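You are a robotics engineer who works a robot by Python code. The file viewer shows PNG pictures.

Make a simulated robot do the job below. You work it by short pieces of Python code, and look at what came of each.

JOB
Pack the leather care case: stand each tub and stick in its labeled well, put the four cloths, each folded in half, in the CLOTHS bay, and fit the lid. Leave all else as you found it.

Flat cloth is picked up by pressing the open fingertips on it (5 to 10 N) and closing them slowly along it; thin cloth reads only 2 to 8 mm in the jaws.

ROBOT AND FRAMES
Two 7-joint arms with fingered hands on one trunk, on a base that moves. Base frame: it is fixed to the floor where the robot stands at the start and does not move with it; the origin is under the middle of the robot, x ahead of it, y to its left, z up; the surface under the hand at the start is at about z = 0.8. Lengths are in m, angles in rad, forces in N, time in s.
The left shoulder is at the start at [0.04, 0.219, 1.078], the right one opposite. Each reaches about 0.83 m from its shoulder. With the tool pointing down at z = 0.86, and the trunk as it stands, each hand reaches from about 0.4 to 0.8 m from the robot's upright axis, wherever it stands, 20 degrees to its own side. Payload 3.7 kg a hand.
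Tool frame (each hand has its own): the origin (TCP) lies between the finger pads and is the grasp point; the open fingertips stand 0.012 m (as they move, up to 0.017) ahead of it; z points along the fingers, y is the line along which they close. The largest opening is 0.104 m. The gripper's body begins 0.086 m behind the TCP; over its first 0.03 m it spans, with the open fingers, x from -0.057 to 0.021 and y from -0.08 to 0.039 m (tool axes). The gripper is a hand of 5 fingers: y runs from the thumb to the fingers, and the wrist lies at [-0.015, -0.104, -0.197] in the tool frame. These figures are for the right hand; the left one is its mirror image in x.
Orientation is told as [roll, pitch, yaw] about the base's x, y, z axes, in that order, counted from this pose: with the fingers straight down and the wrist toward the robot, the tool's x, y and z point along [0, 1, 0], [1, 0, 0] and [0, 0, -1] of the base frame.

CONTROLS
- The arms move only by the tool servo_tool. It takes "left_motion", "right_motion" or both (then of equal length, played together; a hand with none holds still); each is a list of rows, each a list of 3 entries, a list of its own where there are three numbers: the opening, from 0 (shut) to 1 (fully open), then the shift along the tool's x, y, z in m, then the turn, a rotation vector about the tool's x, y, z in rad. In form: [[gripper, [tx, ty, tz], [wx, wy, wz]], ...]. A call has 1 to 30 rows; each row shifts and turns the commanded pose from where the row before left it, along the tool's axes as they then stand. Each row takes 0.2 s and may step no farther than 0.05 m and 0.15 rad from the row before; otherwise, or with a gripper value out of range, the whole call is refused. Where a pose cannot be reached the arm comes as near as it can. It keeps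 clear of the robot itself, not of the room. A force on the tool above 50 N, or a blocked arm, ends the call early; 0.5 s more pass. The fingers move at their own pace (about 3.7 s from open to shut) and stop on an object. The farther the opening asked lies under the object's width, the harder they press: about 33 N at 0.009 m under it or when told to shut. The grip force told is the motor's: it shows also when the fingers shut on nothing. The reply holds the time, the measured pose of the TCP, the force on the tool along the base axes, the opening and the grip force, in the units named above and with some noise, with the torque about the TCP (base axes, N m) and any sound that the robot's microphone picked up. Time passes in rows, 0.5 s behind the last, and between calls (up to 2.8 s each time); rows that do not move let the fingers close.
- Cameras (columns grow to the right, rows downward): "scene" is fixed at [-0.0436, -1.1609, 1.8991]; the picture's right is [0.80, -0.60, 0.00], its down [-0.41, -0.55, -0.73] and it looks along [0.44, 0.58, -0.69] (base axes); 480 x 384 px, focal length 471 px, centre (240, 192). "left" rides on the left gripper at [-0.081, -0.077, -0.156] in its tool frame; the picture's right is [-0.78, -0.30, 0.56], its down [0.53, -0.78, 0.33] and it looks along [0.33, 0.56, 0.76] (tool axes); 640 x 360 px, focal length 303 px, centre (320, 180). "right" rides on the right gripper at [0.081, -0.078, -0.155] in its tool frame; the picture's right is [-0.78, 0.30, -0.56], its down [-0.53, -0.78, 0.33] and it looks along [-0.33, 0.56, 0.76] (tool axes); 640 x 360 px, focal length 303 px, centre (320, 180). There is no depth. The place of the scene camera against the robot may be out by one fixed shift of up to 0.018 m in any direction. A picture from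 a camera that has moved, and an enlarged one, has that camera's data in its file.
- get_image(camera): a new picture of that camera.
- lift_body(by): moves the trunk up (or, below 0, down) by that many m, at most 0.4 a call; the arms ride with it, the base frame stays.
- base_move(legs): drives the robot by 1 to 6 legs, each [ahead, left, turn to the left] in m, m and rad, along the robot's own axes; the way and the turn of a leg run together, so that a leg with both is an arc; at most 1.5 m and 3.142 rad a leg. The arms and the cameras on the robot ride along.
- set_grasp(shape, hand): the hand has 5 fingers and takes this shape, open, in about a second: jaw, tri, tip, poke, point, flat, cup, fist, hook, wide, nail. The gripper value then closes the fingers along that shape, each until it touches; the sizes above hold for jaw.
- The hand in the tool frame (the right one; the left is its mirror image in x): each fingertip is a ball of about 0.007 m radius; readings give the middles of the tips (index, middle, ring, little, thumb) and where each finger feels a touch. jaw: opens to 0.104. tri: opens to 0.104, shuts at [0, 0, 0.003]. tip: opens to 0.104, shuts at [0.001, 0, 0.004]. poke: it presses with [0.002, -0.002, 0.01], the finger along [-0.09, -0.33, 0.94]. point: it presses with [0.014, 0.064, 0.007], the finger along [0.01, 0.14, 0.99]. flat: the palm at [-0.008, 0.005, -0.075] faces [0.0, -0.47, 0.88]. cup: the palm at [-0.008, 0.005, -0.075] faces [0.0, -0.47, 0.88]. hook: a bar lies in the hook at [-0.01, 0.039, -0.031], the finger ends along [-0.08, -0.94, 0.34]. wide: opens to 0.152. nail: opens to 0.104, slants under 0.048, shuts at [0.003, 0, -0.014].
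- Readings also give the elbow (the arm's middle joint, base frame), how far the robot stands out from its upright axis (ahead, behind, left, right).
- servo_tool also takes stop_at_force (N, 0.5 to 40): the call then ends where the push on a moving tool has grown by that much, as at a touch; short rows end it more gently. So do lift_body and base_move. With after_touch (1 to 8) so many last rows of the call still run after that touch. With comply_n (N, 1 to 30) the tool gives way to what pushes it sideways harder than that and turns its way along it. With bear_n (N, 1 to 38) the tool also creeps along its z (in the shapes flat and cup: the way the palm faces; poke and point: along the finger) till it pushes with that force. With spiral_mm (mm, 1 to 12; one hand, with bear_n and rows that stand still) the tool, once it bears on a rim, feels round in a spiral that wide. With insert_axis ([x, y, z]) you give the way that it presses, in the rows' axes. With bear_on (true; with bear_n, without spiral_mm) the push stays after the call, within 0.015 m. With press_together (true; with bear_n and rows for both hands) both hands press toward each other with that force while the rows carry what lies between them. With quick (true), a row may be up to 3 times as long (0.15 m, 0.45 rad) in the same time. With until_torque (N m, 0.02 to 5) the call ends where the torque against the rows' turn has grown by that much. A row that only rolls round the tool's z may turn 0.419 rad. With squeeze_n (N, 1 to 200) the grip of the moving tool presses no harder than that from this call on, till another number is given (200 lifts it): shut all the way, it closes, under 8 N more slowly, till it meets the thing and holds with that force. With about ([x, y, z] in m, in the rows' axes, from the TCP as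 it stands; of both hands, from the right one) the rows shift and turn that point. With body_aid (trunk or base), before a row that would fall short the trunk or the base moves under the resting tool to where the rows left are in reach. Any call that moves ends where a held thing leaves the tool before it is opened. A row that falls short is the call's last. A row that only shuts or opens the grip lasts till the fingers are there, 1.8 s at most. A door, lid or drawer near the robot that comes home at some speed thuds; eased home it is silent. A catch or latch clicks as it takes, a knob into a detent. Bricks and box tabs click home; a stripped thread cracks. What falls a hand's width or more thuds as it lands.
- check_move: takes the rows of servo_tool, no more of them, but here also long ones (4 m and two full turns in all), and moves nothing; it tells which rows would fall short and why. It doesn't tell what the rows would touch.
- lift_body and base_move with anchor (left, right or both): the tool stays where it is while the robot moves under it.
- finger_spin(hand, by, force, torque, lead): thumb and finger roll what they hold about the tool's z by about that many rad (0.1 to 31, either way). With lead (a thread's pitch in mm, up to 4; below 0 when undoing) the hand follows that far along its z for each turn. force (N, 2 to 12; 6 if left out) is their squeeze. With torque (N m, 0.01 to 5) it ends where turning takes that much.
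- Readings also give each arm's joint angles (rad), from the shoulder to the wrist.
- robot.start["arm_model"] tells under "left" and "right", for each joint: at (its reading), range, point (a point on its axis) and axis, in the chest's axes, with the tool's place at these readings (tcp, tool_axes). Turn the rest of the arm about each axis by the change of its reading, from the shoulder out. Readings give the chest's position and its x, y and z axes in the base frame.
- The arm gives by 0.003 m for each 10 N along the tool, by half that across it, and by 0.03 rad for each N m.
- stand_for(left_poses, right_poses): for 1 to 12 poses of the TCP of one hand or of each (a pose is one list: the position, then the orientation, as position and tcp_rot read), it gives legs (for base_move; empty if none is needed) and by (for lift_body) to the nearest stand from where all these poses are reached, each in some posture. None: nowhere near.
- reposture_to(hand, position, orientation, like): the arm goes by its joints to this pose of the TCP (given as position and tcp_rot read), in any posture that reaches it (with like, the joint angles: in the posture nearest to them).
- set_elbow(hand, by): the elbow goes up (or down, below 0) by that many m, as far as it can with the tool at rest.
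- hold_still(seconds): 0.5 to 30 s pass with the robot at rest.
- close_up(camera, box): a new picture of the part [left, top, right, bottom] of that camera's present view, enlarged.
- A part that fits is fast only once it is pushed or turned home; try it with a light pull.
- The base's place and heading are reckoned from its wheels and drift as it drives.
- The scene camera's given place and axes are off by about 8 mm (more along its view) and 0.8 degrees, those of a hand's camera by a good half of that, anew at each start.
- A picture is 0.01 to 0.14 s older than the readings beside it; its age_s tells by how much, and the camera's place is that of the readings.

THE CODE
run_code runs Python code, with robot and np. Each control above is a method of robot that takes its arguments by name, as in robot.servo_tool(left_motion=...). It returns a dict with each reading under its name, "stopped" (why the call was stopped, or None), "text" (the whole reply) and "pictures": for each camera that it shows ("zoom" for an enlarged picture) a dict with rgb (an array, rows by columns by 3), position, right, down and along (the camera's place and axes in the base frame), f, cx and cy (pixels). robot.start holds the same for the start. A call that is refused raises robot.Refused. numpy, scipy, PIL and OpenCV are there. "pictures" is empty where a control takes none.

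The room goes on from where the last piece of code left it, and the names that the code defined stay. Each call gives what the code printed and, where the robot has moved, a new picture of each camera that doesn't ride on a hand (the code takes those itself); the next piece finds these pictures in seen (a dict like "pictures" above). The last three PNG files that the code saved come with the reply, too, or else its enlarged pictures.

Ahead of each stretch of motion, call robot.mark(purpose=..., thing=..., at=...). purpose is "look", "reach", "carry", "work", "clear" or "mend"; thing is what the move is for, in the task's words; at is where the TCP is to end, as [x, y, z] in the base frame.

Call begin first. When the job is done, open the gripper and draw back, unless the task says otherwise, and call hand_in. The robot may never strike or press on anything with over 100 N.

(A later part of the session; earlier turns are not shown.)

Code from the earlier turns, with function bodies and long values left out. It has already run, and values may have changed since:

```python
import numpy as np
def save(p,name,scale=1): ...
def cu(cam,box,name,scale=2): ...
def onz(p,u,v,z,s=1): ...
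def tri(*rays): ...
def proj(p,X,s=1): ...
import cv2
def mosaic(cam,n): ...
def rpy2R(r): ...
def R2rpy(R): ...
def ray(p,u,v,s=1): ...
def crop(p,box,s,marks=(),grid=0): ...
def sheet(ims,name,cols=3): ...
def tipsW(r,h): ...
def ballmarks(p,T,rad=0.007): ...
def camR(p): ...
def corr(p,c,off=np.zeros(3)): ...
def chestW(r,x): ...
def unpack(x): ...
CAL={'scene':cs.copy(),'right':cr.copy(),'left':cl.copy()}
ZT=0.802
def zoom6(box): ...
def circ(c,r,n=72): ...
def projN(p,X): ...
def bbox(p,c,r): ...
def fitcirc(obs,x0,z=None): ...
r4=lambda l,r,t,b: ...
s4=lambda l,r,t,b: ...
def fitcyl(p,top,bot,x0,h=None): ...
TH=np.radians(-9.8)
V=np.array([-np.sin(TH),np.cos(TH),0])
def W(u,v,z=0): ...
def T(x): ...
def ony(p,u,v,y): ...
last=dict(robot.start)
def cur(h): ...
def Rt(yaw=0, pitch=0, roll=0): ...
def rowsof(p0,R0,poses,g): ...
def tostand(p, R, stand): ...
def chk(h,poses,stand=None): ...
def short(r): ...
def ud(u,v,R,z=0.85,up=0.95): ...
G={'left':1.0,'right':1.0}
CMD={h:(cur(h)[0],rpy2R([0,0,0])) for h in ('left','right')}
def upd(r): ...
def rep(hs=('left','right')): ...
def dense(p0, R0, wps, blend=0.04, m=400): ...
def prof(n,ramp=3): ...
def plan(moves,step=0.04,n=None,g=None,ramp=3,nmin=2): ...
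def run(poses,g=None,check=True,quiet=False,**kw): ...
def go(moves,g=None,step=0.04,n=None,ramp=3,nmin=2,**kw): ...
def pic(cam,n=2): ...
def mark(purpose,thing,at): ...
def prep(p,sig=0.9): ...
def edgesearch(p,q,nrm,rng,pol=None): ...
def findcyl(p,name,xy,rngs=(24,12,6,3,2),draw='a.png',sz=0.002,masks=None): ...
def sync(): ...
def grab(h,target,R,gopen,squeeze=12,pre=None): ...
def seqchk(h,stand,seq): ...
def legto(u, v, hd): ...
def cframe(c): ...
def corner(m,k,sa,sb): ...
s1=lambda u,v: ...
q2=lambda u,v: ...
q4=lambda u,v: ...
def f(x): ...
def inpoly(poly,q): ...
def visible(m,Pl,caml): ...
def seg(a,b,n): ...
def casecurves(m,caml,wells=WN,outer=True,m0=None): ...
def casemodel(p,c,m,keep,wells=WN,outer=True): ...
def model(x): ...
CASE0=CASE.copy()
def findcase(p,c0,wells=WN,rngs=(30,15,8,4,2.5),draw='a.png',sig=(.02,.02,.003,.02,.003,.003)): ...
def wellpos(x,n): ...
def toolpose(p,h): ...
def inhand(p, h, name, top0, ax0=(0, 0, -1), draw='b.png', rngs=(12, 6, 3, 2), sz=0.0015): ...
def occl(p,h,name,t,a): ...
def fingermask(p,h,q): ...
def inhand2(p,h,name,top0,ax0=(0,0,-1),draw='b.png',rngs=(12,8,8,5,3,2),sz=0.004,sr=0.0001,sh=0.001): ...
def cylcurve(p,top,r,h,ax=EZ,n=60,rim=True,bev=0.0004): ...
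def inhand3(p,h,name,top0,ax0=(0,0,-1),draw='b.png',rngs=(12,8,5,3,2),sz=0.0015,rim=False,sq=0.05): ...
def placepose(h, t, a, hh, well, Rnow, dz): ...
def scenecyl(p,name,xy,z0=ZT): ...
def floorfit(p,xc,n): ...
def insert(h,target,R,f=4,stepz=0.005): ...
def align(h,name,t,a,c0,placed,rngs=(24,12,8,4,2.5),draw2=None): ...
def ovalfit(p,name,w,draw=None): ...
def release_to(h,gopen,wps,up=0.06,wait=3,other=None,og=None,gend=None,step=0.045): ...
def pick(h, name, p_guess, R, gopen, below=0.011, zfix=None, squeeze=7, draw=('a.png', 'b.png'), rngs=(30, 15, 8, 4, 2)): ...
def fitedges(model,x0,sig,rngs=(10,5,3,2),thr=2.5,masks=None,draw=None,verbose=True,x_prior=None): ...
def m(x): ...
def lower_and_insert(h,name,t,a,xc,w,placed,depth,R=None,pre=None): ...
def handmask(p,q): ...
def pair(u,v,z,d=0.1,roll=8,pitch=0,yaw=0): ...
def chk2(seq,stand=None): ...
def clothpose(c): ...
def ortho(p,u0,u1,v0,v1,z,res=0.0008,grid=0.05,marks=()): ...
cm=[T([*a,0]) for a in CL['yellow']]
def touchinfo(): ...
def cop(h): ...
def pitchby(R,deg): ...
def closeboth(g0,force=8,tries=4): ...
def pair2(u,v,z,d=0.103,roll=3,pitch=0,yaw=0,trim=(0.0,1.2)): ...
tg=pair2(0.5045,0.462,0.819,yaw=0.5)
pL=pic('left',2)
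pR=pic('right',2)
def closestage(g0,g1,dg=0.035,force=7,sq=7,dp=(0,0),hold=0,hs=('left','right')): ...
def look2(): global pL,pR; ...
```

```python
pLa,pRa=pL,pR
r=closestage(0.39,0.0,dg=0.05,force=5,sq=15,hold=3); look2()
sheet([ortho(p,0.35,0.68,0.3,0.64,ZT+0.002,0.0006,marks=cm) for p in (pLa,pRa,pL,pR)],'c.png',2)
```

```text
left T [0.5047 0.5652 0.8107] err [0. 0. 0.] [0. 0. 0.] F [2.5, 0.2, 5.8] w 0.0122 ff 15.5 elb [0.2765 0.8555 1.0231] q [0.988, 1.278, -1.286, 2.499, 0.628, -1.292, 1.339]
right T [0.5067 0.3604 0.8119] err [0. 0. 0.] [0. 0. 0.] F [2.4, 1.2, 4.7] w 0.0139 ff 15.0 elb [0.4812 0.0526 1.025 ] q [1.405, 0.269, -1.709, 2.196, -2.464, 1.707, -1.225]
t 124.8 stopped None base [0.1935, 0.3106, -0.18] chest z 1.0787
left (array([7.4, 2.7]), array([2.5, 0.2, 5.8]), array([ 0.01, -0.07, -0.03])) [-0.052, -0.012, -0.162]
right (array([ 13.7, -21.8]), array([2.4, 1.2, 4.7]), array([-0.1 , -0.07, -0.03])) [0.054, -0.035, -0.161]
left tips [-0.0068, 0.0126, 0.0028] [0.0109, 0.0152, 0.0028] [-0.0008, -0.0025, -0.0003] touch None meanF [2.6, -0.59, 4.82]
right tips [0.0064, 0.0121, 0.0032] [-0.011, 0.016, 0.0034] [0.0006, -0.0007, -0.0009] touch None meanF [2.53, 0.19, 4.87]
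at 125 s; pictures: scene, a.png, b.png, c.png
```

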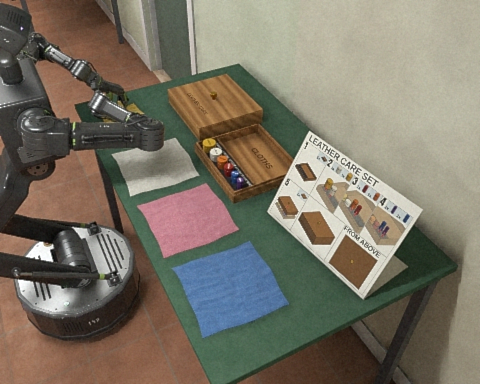

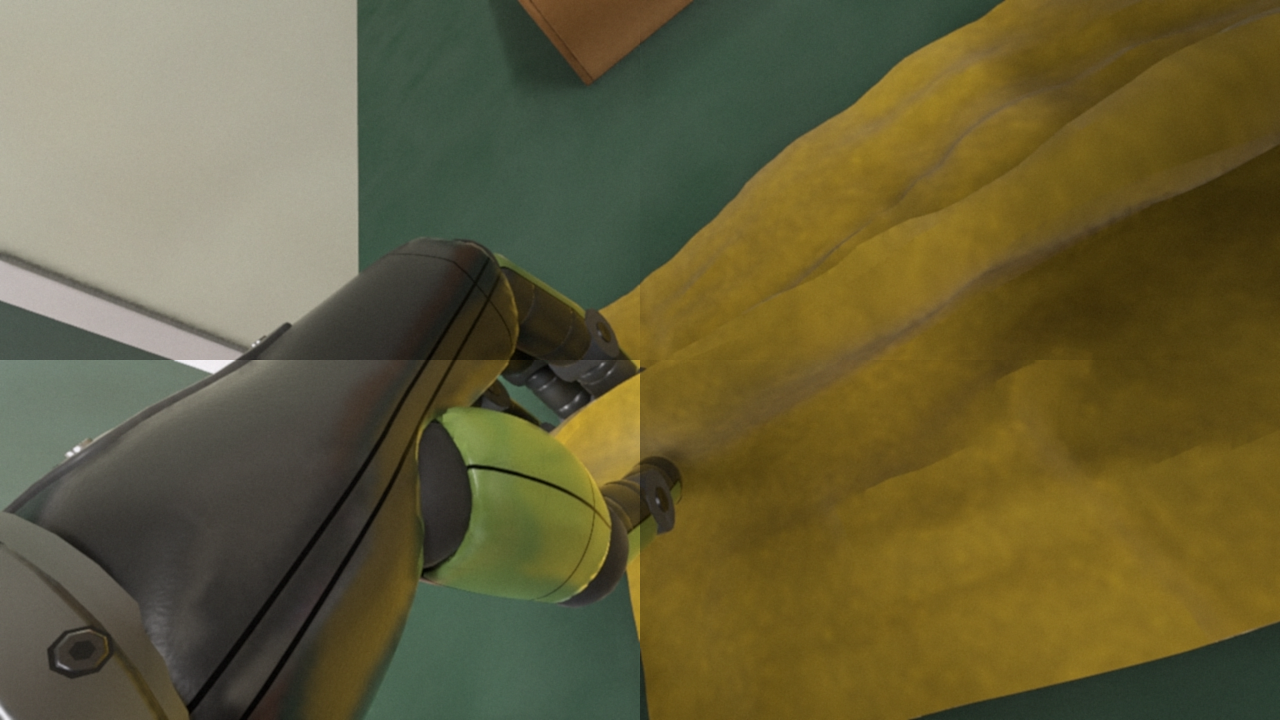

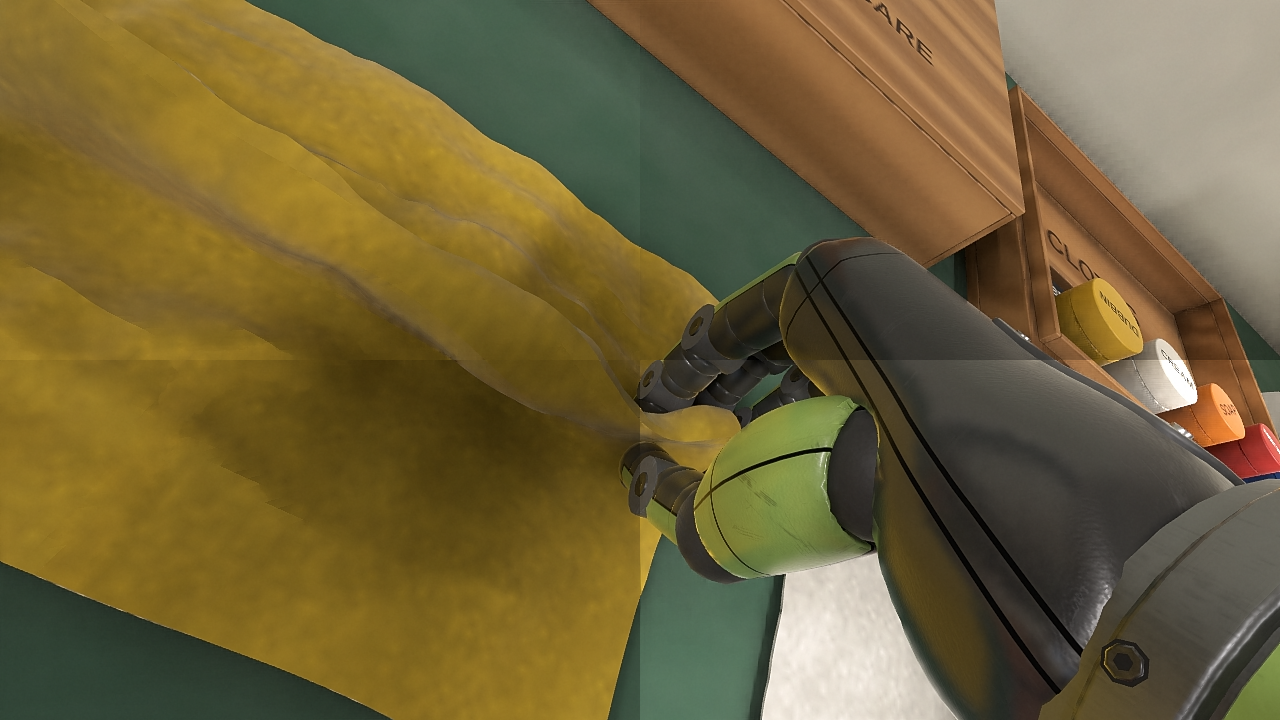

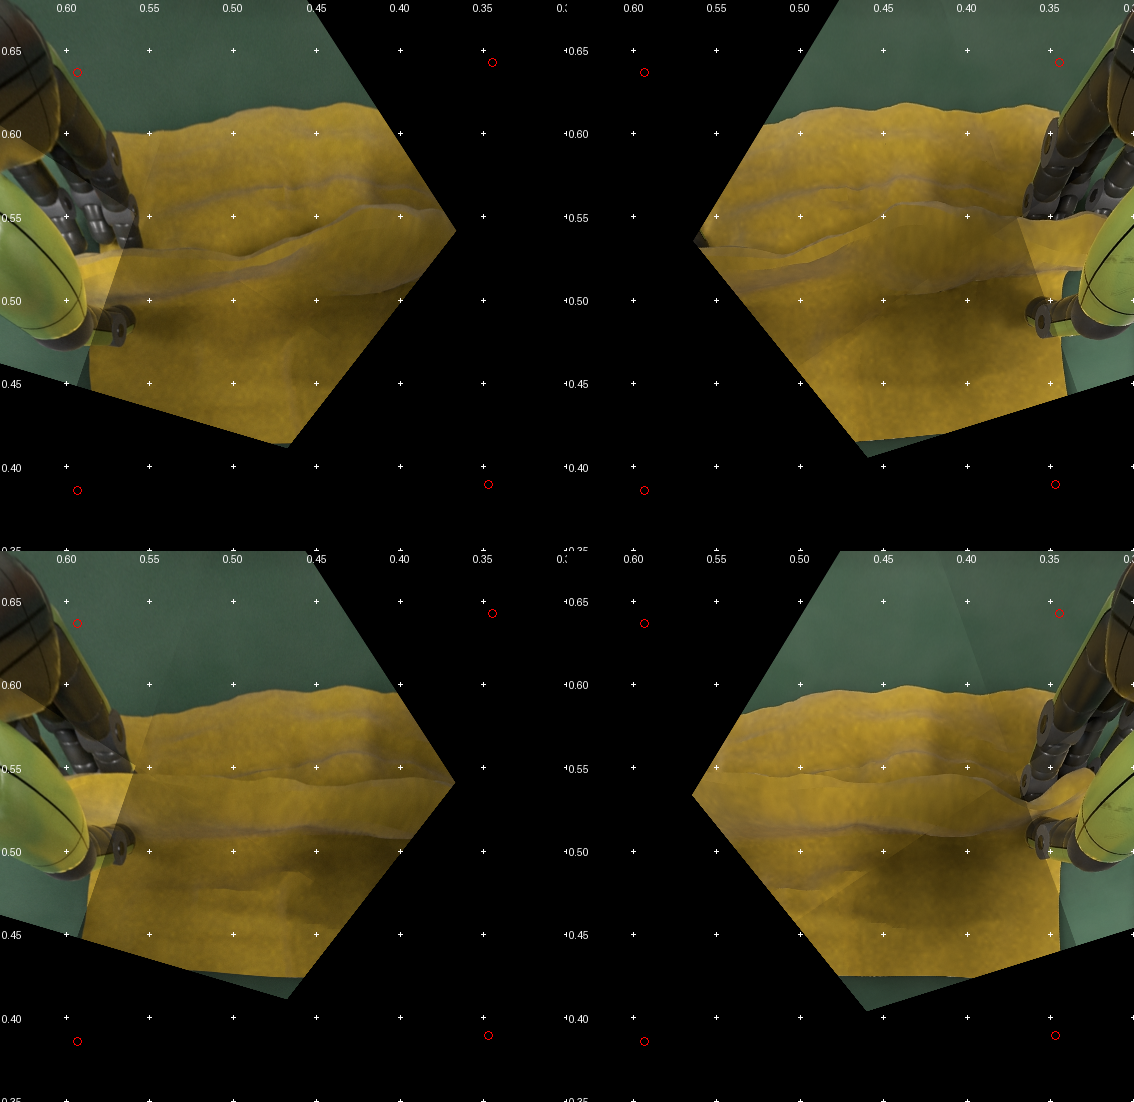

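```python
sync(); mark('carry','yellow cloth',W(0.53,0.44,0.98))
tg=pair2(0.54,0.44,0.985,d=0.102,yaw=0)
r=go({h:[(CMD[h][0]+[0,0,0.1],CMD[h][1],0.05),tg[h]] for h in tg},g={'left':0,'right':0},step=0.02,ramp=4,squeeze_n=20)
touchinfo(); look2(); z=cu('scene',[70,60,190,156],'c.png',2.5)
```

```text
CHECK: left hand would fall short: row 4 (row 4: joint 4 at its end (1 is at the shoulder); short by 0.019 m and 0.0 rad; another posture of the arm reaches the last pose; with body_aid the robot looks for a place from which the rows are in reach)
left fingertips at the last pose, as now bent (base frame): [[0.634, 0.433, 0.98], [0.64, 0.45, 0.979], [0.639, 0.468, 0.981], [0.644, 0.483, 0.992], [0.622, 0.441, 0.982]]
right fingertips at the last pose, as now bent (base frame): [[0.602, 0.244, 0.98], [0.604, 0.227, 0.979], [0.597, 0.212, 0.981], [0.596, 0.195, 0.992], [0.589, 0.241, 0.984]]
Traceback (most recent call last):
  File "code65", line 4, in <module>
    r=go({h:[(CMD[h][0]+[0,0,0.1],CMD[h][1],0.05),tg[h]] for h in tg},g={'left':0,'right':0},step=0.02,ramp=4,squeeze_n=20)
  File "code14", line 54, in go
    def go(moves,g=None,step=0.04,n=None,ramp=3,nmin=2,**kw): return run(plan(moves,step,n,ramp=ramp,nmin=nmin),g,**kw)
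                                                                     ~~~^^^^^^^^^^^^^^^^^^^^^^^^^^^^^^^^^^^^^^^^^^^^^^^
  File "code14", line 46, in run
    if not c['text'].startswith('every row'): print('CHECK:',c['text'][:700]); raise RuntimeError('not reachable')
                                                                               ^^^^^^^^^^^^^^^^^^^^^^^^^^^^^^^^^^^
RuntimeError: not reachable
at 125 s; pictures: scene
```

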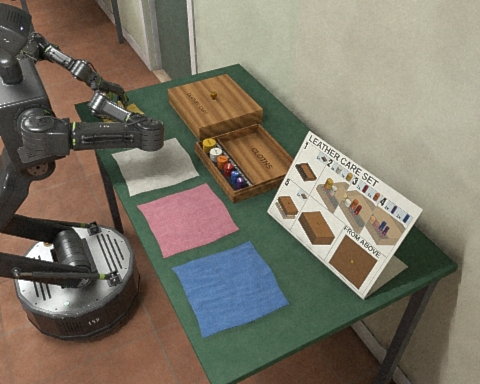

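```python
sync(); tg=pair2(0.56,0.44,0.985,d=0.102,yaw=0)
r=go({h:[(CMD[h][0]+W(0.025,0,0.08),CMD[h][1],0.05),tg[h]] for h in tg},g={'left':0,'right':0},step=0.02,ramp=4,squeeze_n=20)
touchinfo(); look2(); z=cu('scene',[70,60,190,156],'c.png',2.5)
```

```text
left T [0.5598 0.5408 0.9828] err [-0.4 -1.2 -2.2] [-0.     0.007  0.   ] F [-0.1, -0.2, 0.0] w 0.0058 ff 20.2 elb [0.3596 0.8192 1.0692] q [1.454, 1.026, -1.026, 2.271, 1.222, -1.669, 1.155]
right T [0.5601 0.3367 0.9825] err [-0.2 -1.3 -2.5] [0.    0.004 0.   ] F [0.0, 0.9, -0.4] w 0.0065 ff 20.1 elb [0.4723 0.0207 1.1359] q [1.747, 0.37, -1.4, 2.059, -1.986, 1.716, -1.508]
t 127.8 stopped None base [0.1936, 0.3105, -0.18] chest z 1.0786
left tips [-0.0058, 0.012, 0.0039] [0.0111, 0.0102, 0.0027] [-0.0016, -0.0016, 0.0002] touch None meanF None
right tips [0.0059, 0.012, 0.005] [-0.0114, 0.0129, 0.003] [0.0, 0.0006, -0.0006] touch None meanF None
at 128 s; pictures: scene, a.png, b.png, c.png
```

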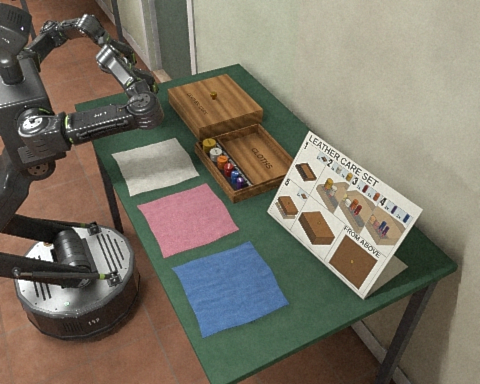

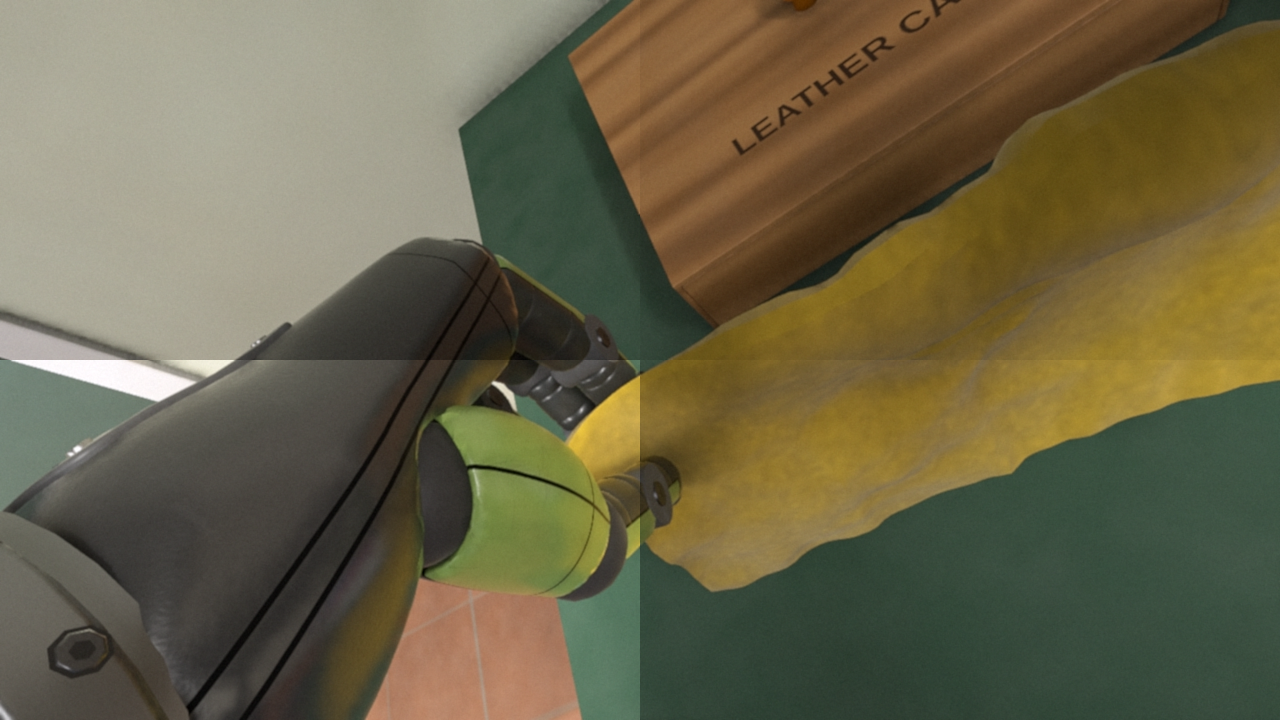

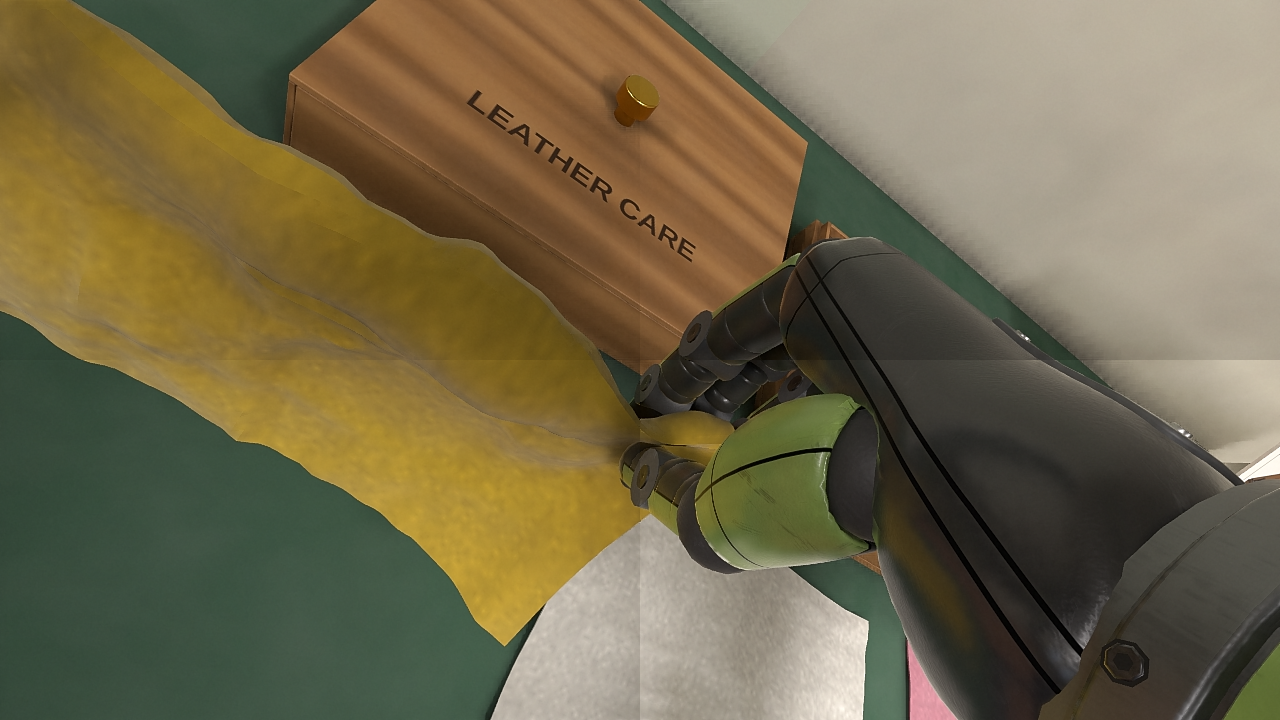

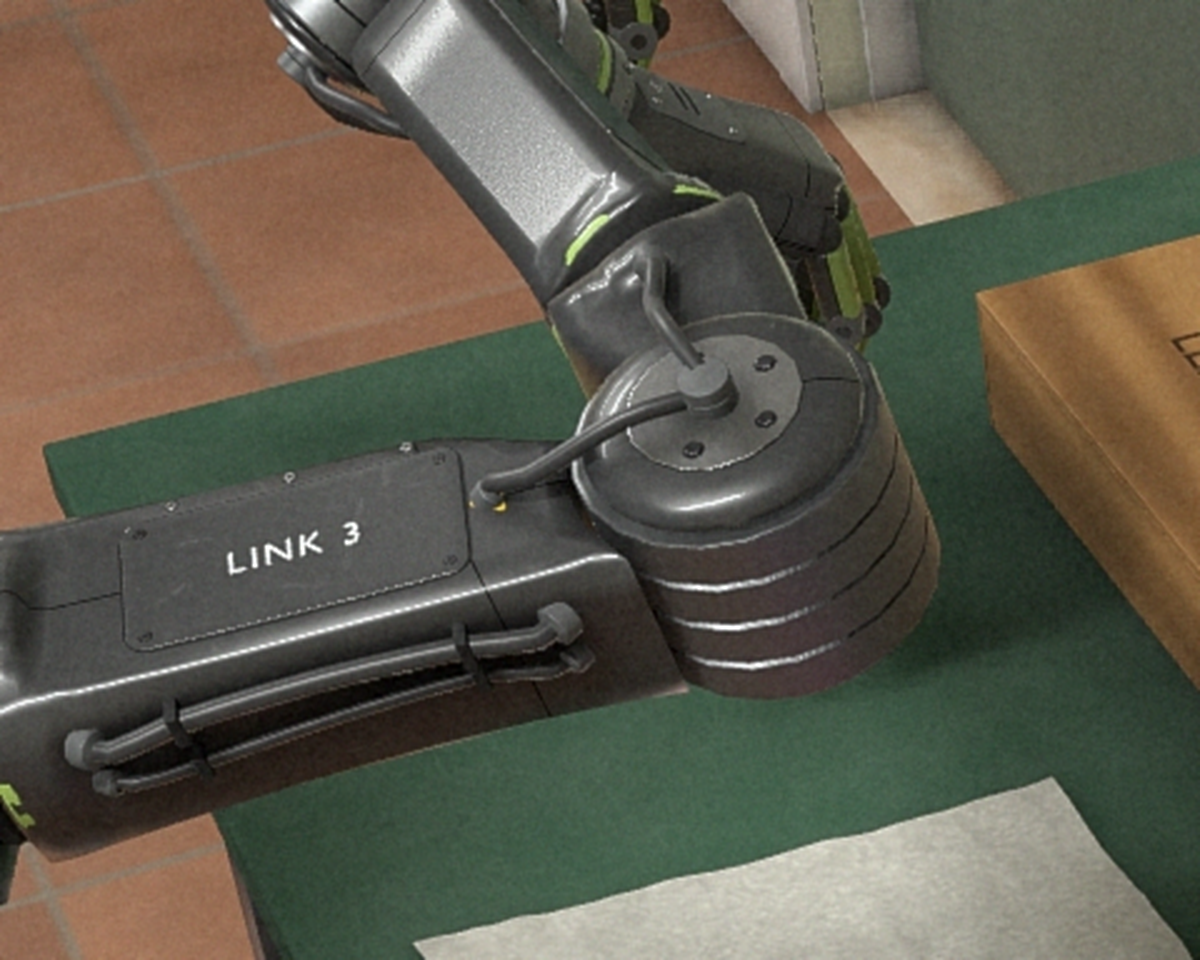

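```python
for n,a,b in [('bottom kink',(1015,472),(237,441)),('ridge',(1030,117),(480,240)),('ridge2',(840,268),(245,130))]:
    x,e=tri(ray(pL,*a),ray(pR,*b)); print(n,T(x),e)
for zz in (0.89,0.9,0.91): print(zz,T(onz(pL,713,590,zz)),T(onz(pR,504,645,zz)))
mark('carry','yellow cloth',W(0.57,0.117,0.985))
SC=(0.15,0.017,0,0)
r=upd(robot.base_move(legs=[legto(*SC[:3])])); sync(); rep(); print(T([*last['robot x, y, heading'][:2],0]),np.degrees(last['robot x, y, heading'][2]-TH))
look2(); z=cu('scene',[110,80,250,192],'c.png',2.5)
```

```text
bottom kink [0.5369 0.4475 0.8944] [0.00016192213420519546, 0.0001619221342052406]
ridge [0.5788 0.414  1.0118] [0.0005751434347288162, 0.000575143434728807]
ridge2 [0.566  0.4648 1.0181] [0.0015379215692818476, 0.0015379215692818908]
0.89 [0.5458 0.571  0.89  ] [0.5116 0.3276 0.89  ]
0.9 [0.5435 0.567  0.9   ] [0.5103 0.331  0.9   ]
0.91 [0.5413 0.5631 0.91  ] [0.509  0.3343 0.91  ]
left T [0.5688 0.2229 0.9823] err [0. 0. 0.] [0. 0. 0.] F [0.2, -0.1, 0.1] w 0.0058 ff 20.1 elb [0.3669 0.5019 1.069 ] q [1.452, 1.028, -1.026, 2.272, 1.222, -1.667, 1.154]
right T [0.5697 0.0189 0.9822] err [0. 0. 0.] [0. 0. 0.] F [-0.3, 0.3, -0.1] w 0.0065 ff 20.4 elb [ 0.4835 -0.2959  1.136 ] q [1.747, 0.37, -1.398, 2.056, -1.981, 1.717, -1.511]
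t 130.6 stopped None base [0.1532, -0.001, -0.174] chest z 1.0788
[0.1511 0.0251 0.    ] -0.1694656352763224
at 131 s; pictures: scene, a.png, b.png, c.png
```

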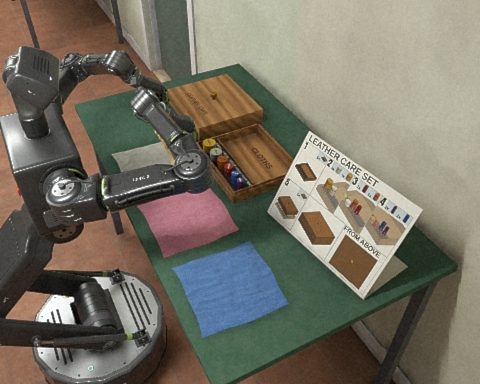

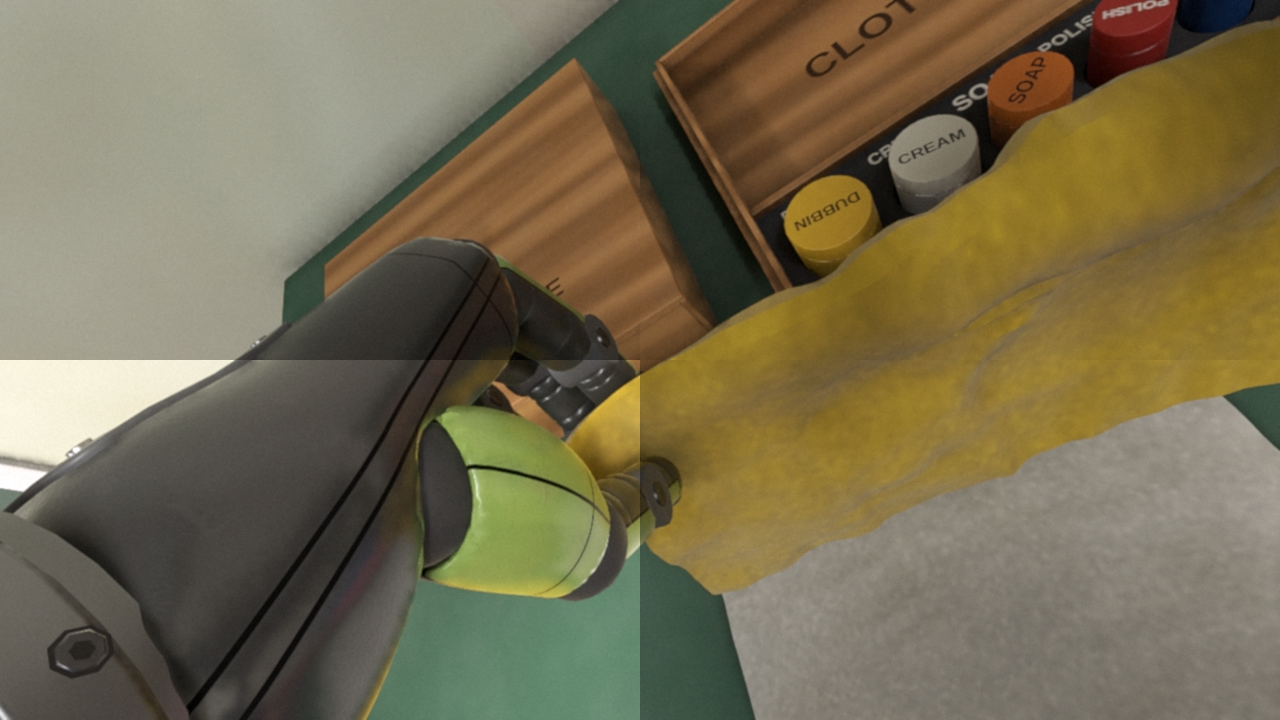

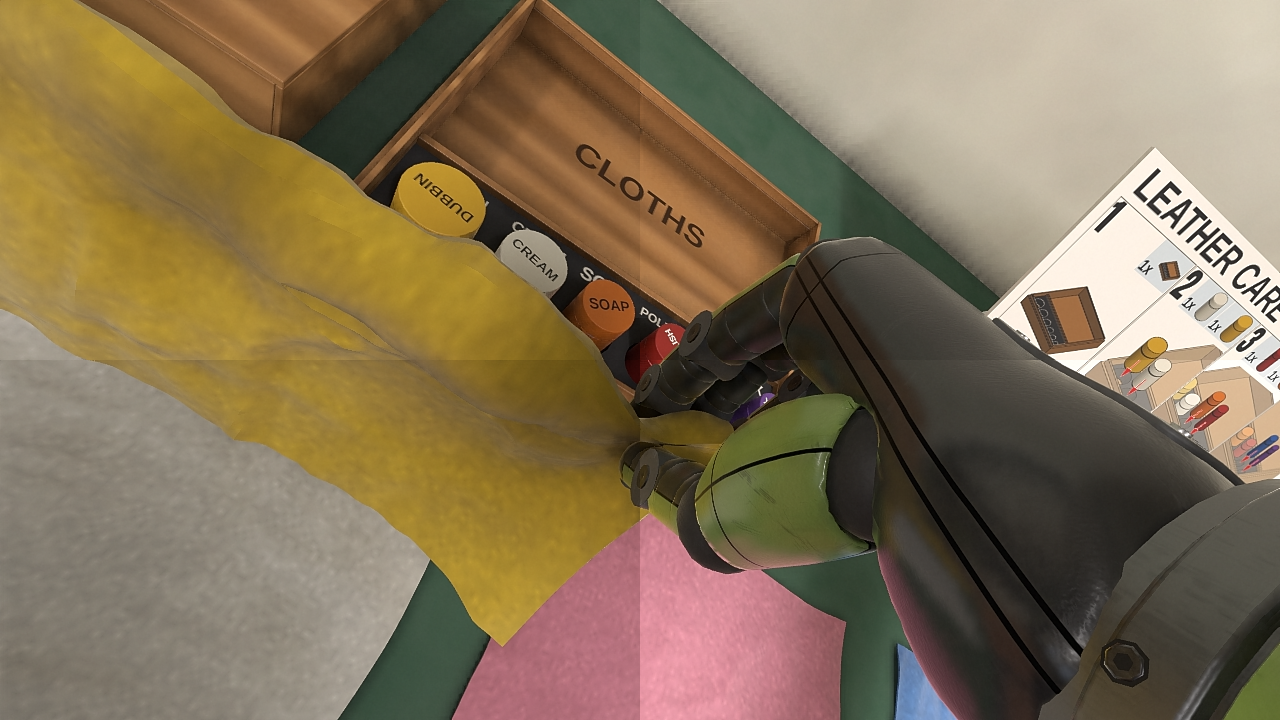

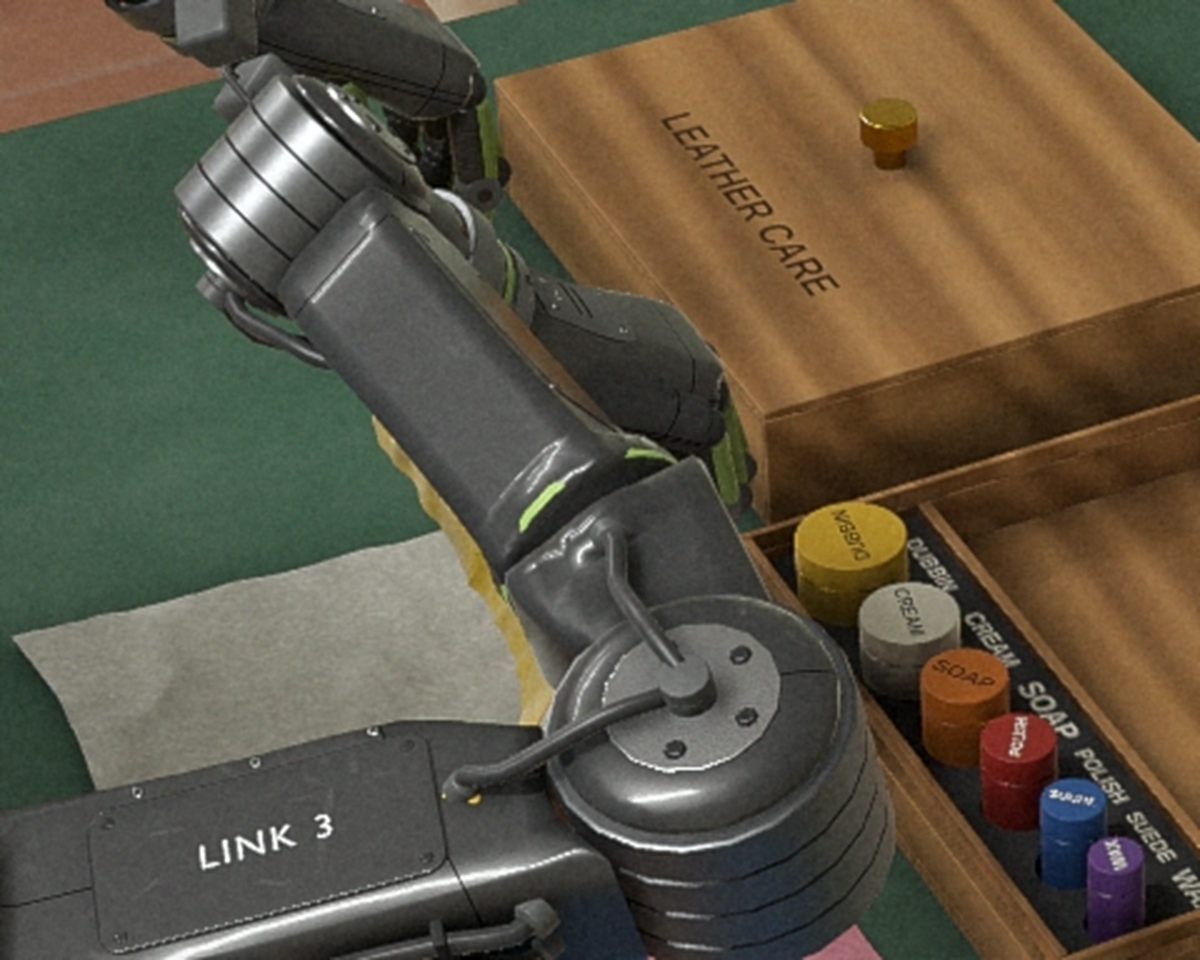

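```python
def clothocc(p,hsv_test):
    m=hsv_test(cv2.cvtColor(p['rgb'],cv2.COLOR_RGB2HSV)).astype(np.uint8); m=cv2.morphologyEx(m,cv2.MORPH_OPEN,np.ones((5,5),np.uint8)); m=cv2.dilate(m,np.ones((13,13),np.uint8))
    cs_,_=cv2.findContours(m,cv2.RETR_EXTERNAL,cv2.CHAIN_APPROX_SIMPLE); return [c.reshape(-1,2) for c in cs_ if cv2.contourArea(c)>3000]
yel=lambda h:(h[...,0]>=20)&(h[...,0]<=28)&(h[...,1]>120)
for p in (pL,pR):
    p['occ']=clothocc(p,yel); x=findcase(p,CASE0,wells=[],rngs=(16,10,6,3,2),draw=None,sig=(.02,.02,.001,.02,.002,.002)); print(T(x[:3]),np.degrees(x[3]-TH))
print('true',T(CASE0[:3]))
VB=0.0166
print(chk2([pair2(.7,VB,.985,d=0.102,pitch=20),pair2(.865,VB,.975,d=0.102,pitch=35),pair2(.87,VB,.9,d=0.102,pitch=35),pair2(.848,VB,.862,d=0.102,pitch=35),pair2(.78,VB,.93,d=0.102,pitch=25)]))
```

```text
fit n 45 inl 45 med 0.09 x [ 0.8033 -0.1235  0.802  -0.1787  0.0002 -0.    ] sd [0.0009 0.0002 0.001  0.003  0.002  0.002 ]
  quality 0.88
[0.8126 0.0151 0.802 ] -0.44004596590319456
fit n 67 inl 67 med 0.12 x [ 0.7995 -0.123   0.8015 -0.1735 -0.0002  0.0008] sd [0.001  0.0002 0.0008 0.0029 0.0018 0.0018]
  quality 0.96
[0.8088 0.0148 0.8015] -0.1422726698157792
true [0.8166 0.0165 0.802 ]
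right hand would fall short: row 4 (row 4: joint 3, 5 at its end (1 is at the shoulder); short by 0.039 m and 0.0 rad; another posture of the arm reaches the last pose; w
at 131 s; pictures: scene
```

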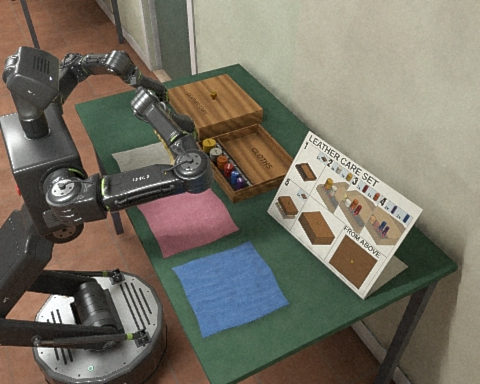

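```python
VB=0.015; bT=T([*last['robot x, y, heading'][:2],0]); hd=np.degrees(last['robot x, y, heading'][2]-TH)
for lift in (0,-0.04,-0.08):
  for pit,roll in ((35,3),(30,3),(25,3),(35,0),(35,8)):
    print(lift,pit,roll,chk2([pair2(.7,VB,.985,0.102,roll,20),pair2(.86,VB,.975,0.102,roll,pit),pair2(.864,VB,.9,0.102,roll,pit),pair2(.85,VB,.88,0.102,roll,pit),pair2(.84,VB,.86,0.102,roll,pit),pair2(.8,VB,.9,0.102,roll,pit),pair2(.75,VB,.94,0.102,roll,20)],(bT[0],bT[1],hd,lift))[:140])
```

```text
0 35 3 right hand would fall short: row 4, 5, 6 (row 4: joint 3, 5 at its end (1 is at the shoulder); short by 0.01 m and 0.017 rad; another postur
0 30 3 ok
0 25 3 ok
0 35 0 right hand would fall short: row 5 (row 5: joint 3, 5 at its end (1 is at the shoulder); short by 0.011 m and 0.0 rad; another posture of th
0 35 8 right hand would fall short: row 3, 4, 5, 6 (row 3: joint 5 at its end (1 is at the shoulder); short by 0.035 m and 0.0 rad; another posture
-0.04 35 3 right hand would fall short: row 5 (row 5: joint 3, 5 at its end (1 is at the shoulder); short by 0.008 m and 0.0 rad; another posture of th
-0.04 30 3 ok
-0.04 25 3 ok
-0.04 35 0 ok
-0.04 35 8 right hand would fall short: row 4, 5, 6 (row 4: joint 5 at its end (1 is at the shoulder); short by 0.02 m and 0.0 rad; another posture of 
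-0.08 35 3 ok
-0.08 30 3 ok
-0.08 25 3 ok
-0.08 35 0 ok
-0.08 35 8 right hand would fall short: row 5 (row 5: joint 5 at its end (1 is at the shoulder); short by 0.006 m and 0.0 rad; another posture of the a
at 131 s; pictures: scene
```

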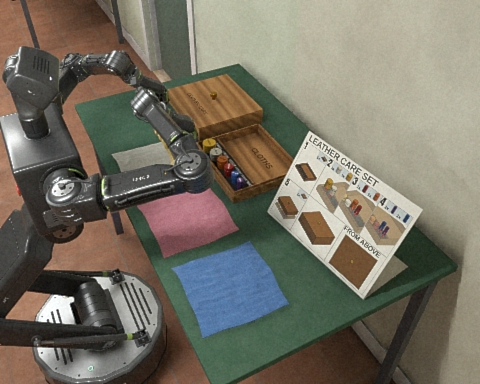

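```python
def both(wps,**kw):
    sync(); return go({h:[(w[h][0],w[h][1],0.05) for w in wps] for h in ('left','right')},**kw)
mark('carry','yellow cloth',W(0.85,VB,0.86))
r=both([pair2(.72,VB+0.02,.985,0.102,3,18),pair2(.835,VB,.98,0.102,3,30),pair2(.855,VB,.945,0.102,3,31)],g={'left':0,'right':0},step=0.03,ramp=4)
look2(); z=cu('scene',[180,105,310,209],'c.png',2.5)
```

```text
left T [0.8544 0.1164 0.9452] err [-0.6 -0.5  0.2] [-0.001  0.002 -0.004] F [-0.3, -2.0, -0.3] w 0.0037 ff 19.8 elb [0.4728 0.3639 1.0181] q [1.339, 0.466, -1.265, 1.449, 0.342, -1.028, 1.15]
right T [ 0.8554 -0.0863  0.9452] err [0.5 0.7 0.2] [0.    0.003 0.003] F [0.3, 2.7, -0.2] w 0.0054 ff 20.3 elb [ 0.4725 -0.3376  1.0651] q [1.52, 0.51, -1.562, 1.457, -2.745, 0.939, -1.777]
t 134.1 stopped None base [0.1532, -0.0011, -0.174] chest z 1.0785
at 135 s; pictures: scene, a.png, b.png, c.png
```

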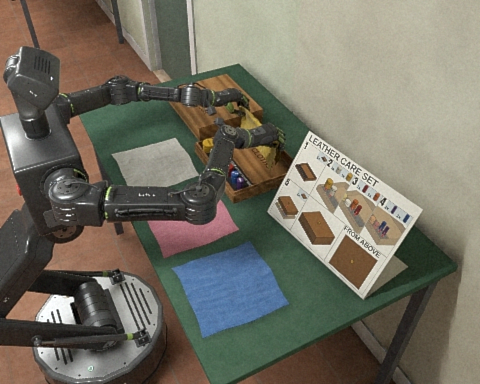

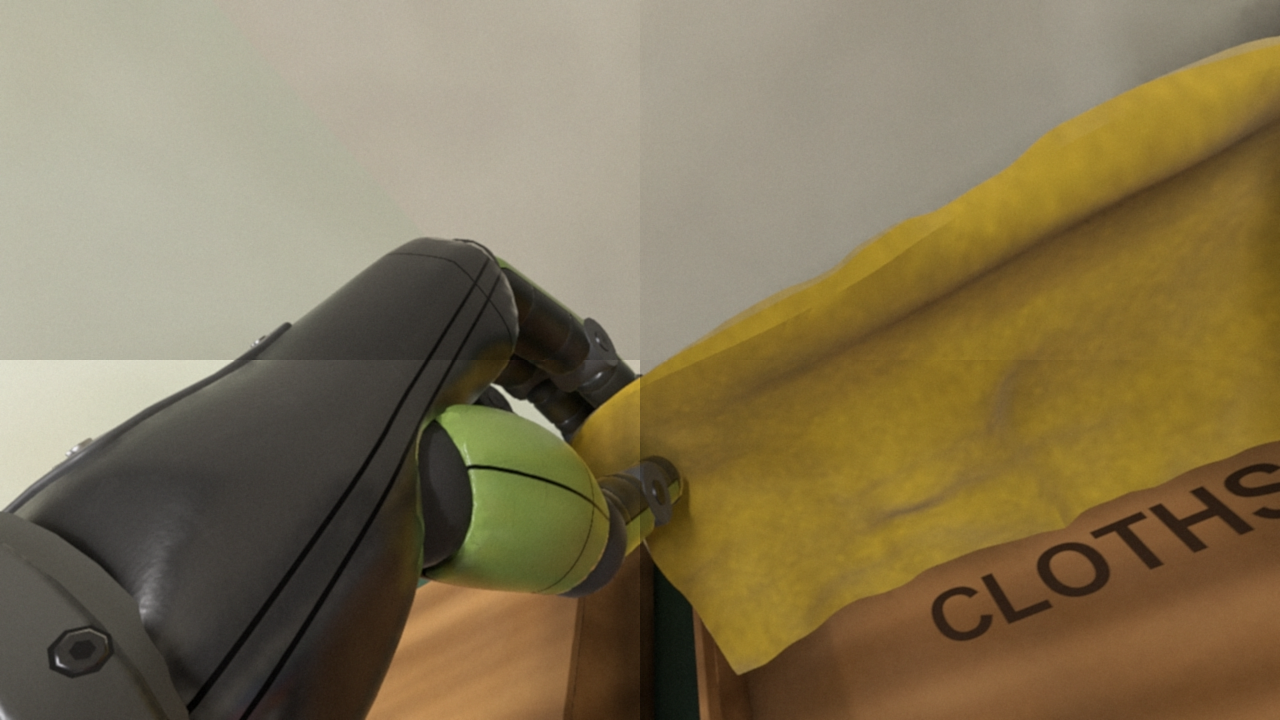

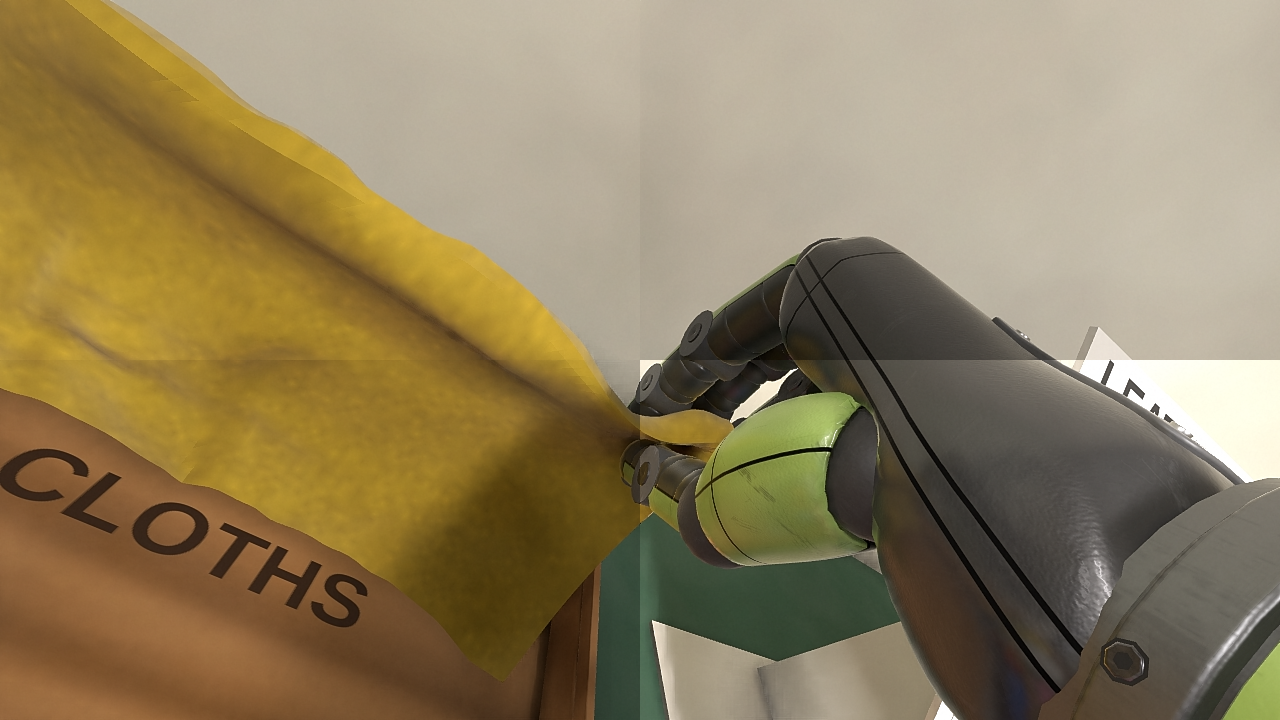

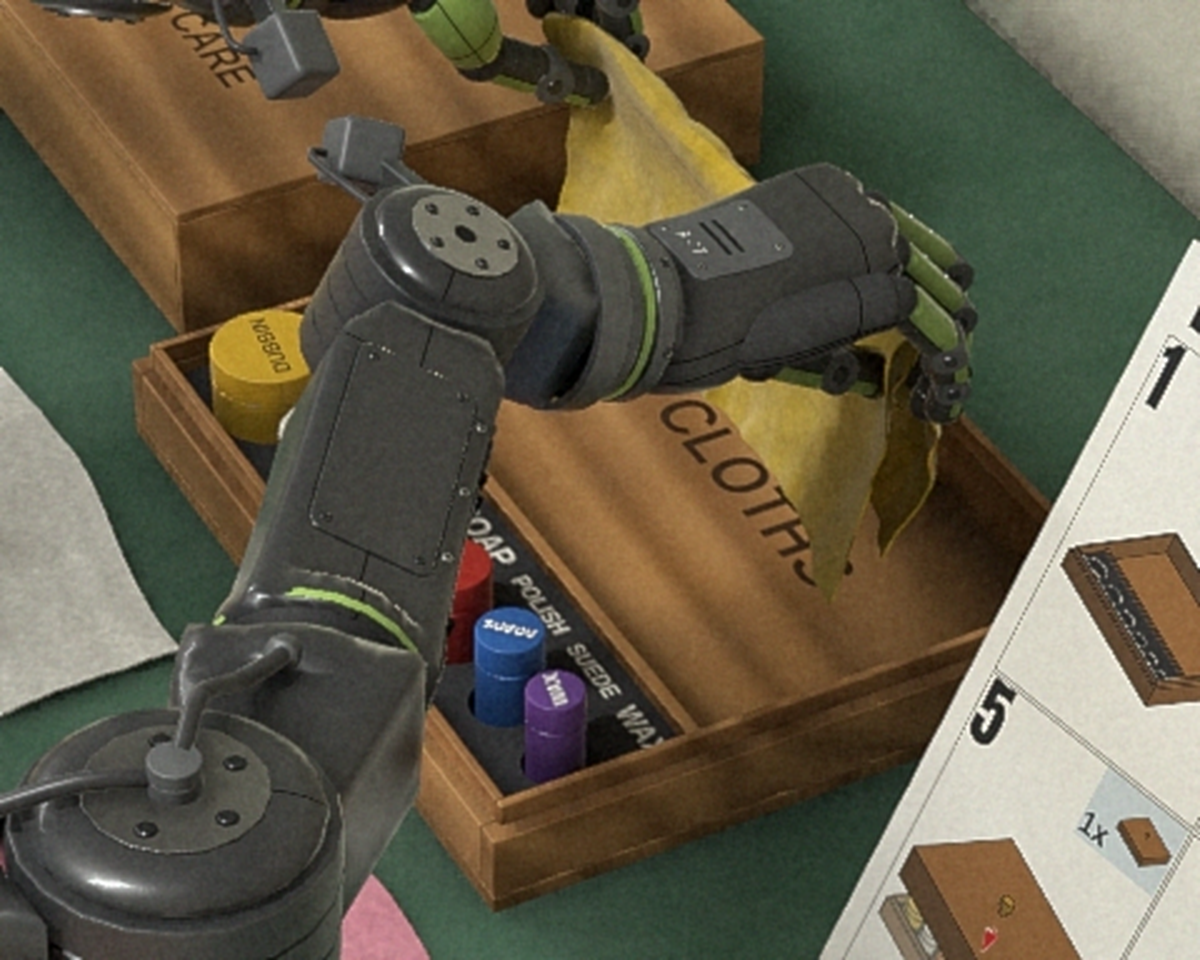

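```python
zS=corr(z,CAL['scene']); zS['position']=zS['position']+W(-0.006,-0.0015)
x,e=tri(ray(pL,1066,527),ray(pR,180,482)); print('mid bottom',T(x),e)
x,e=tri(ray(pR,500,682),ray(zS,831,601,2.5)); print('right near corner',T(x),e)
def onv(p,u,v,vv,s=1):
    o,d=ray(p,u,v,s); return T(o+d*(vv-o@V)/(d@V))
print('right far corner',onv(zS,882,557,T(x)[1],2.5))
for zz in (0.85,0.86,0.87): print('left near corner',T(onz(pL,738,673,zz)))
x,e=tri(ray(pL,1055,128),ray(pR,470,243)); print('ridge',T(x),e)
```

```text
mid bottom [0.8412 0.0243 0.8747] [9.707534772098566e-05, 9.707534772089379e-05]
right near corner [ 0.8393 -0.0939  0.8468] [0.0022873036952921278, 0.0022873036952924257]
right far corner [ 0.8589 -0.0939  0.8585]
left near corner [0.8579 0.1451 0.85  ]
left near corner [0.8504 0.1401 0.86  ]
left near corner [0.8429 0.1352 0.87  ]
ridge [ 0.8417 -0.008   0.9826] [0.00027889026390890044, 0.00027889026390890917]
at 135 s; pictures: none, as the robot has not moved
```

```python
dd=0.1003
r=both([pair2(.922,VB,.93,dd,3,30),pair2(.925,VB,.897,dd,3,29),pair2(.895,VB,.887,dd,3,28),pair2(.865,VB,.874,dd,3,28),pair2(.835,VB,.858,dd,3,28)],g={'left':0,'right':0},step=0.014,ramp=3)
look2(); z=cu('scene',[180,105,310,209],'c.png',2.5)
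```

```text
left T [0.8352 0.1165 0.8584] err [0.4 1.1 0.4] [ 0.002 -0.009  0.007] F [-0.4, -0.9, -0.4] w 0.0037 ff 20.1 elb [0.4603 0.3667 0.977 ] q [1.196, 0.476, -1.311, 1.471, 0.208, -0.998, 1.262]
right T [ 0.8354 -0.0854  0.8575] err [ 0.4 -0.2 -0.5] [ 0.    -0.001 -0.003] F [0.3, 1.2, -0.4] w 0.0054 ff 19.4 elb [ 0.4719 -0.3355  1.0518] q [1.492, 0.503, -1.775, 1.477, -2.859, 0.902, -1.525]
t 139.2 stopped None base [0.1532, -0.0011, -0.174] chest z 1.078
at 139 s; pictures: scene, a.png, b.png, c.png
```

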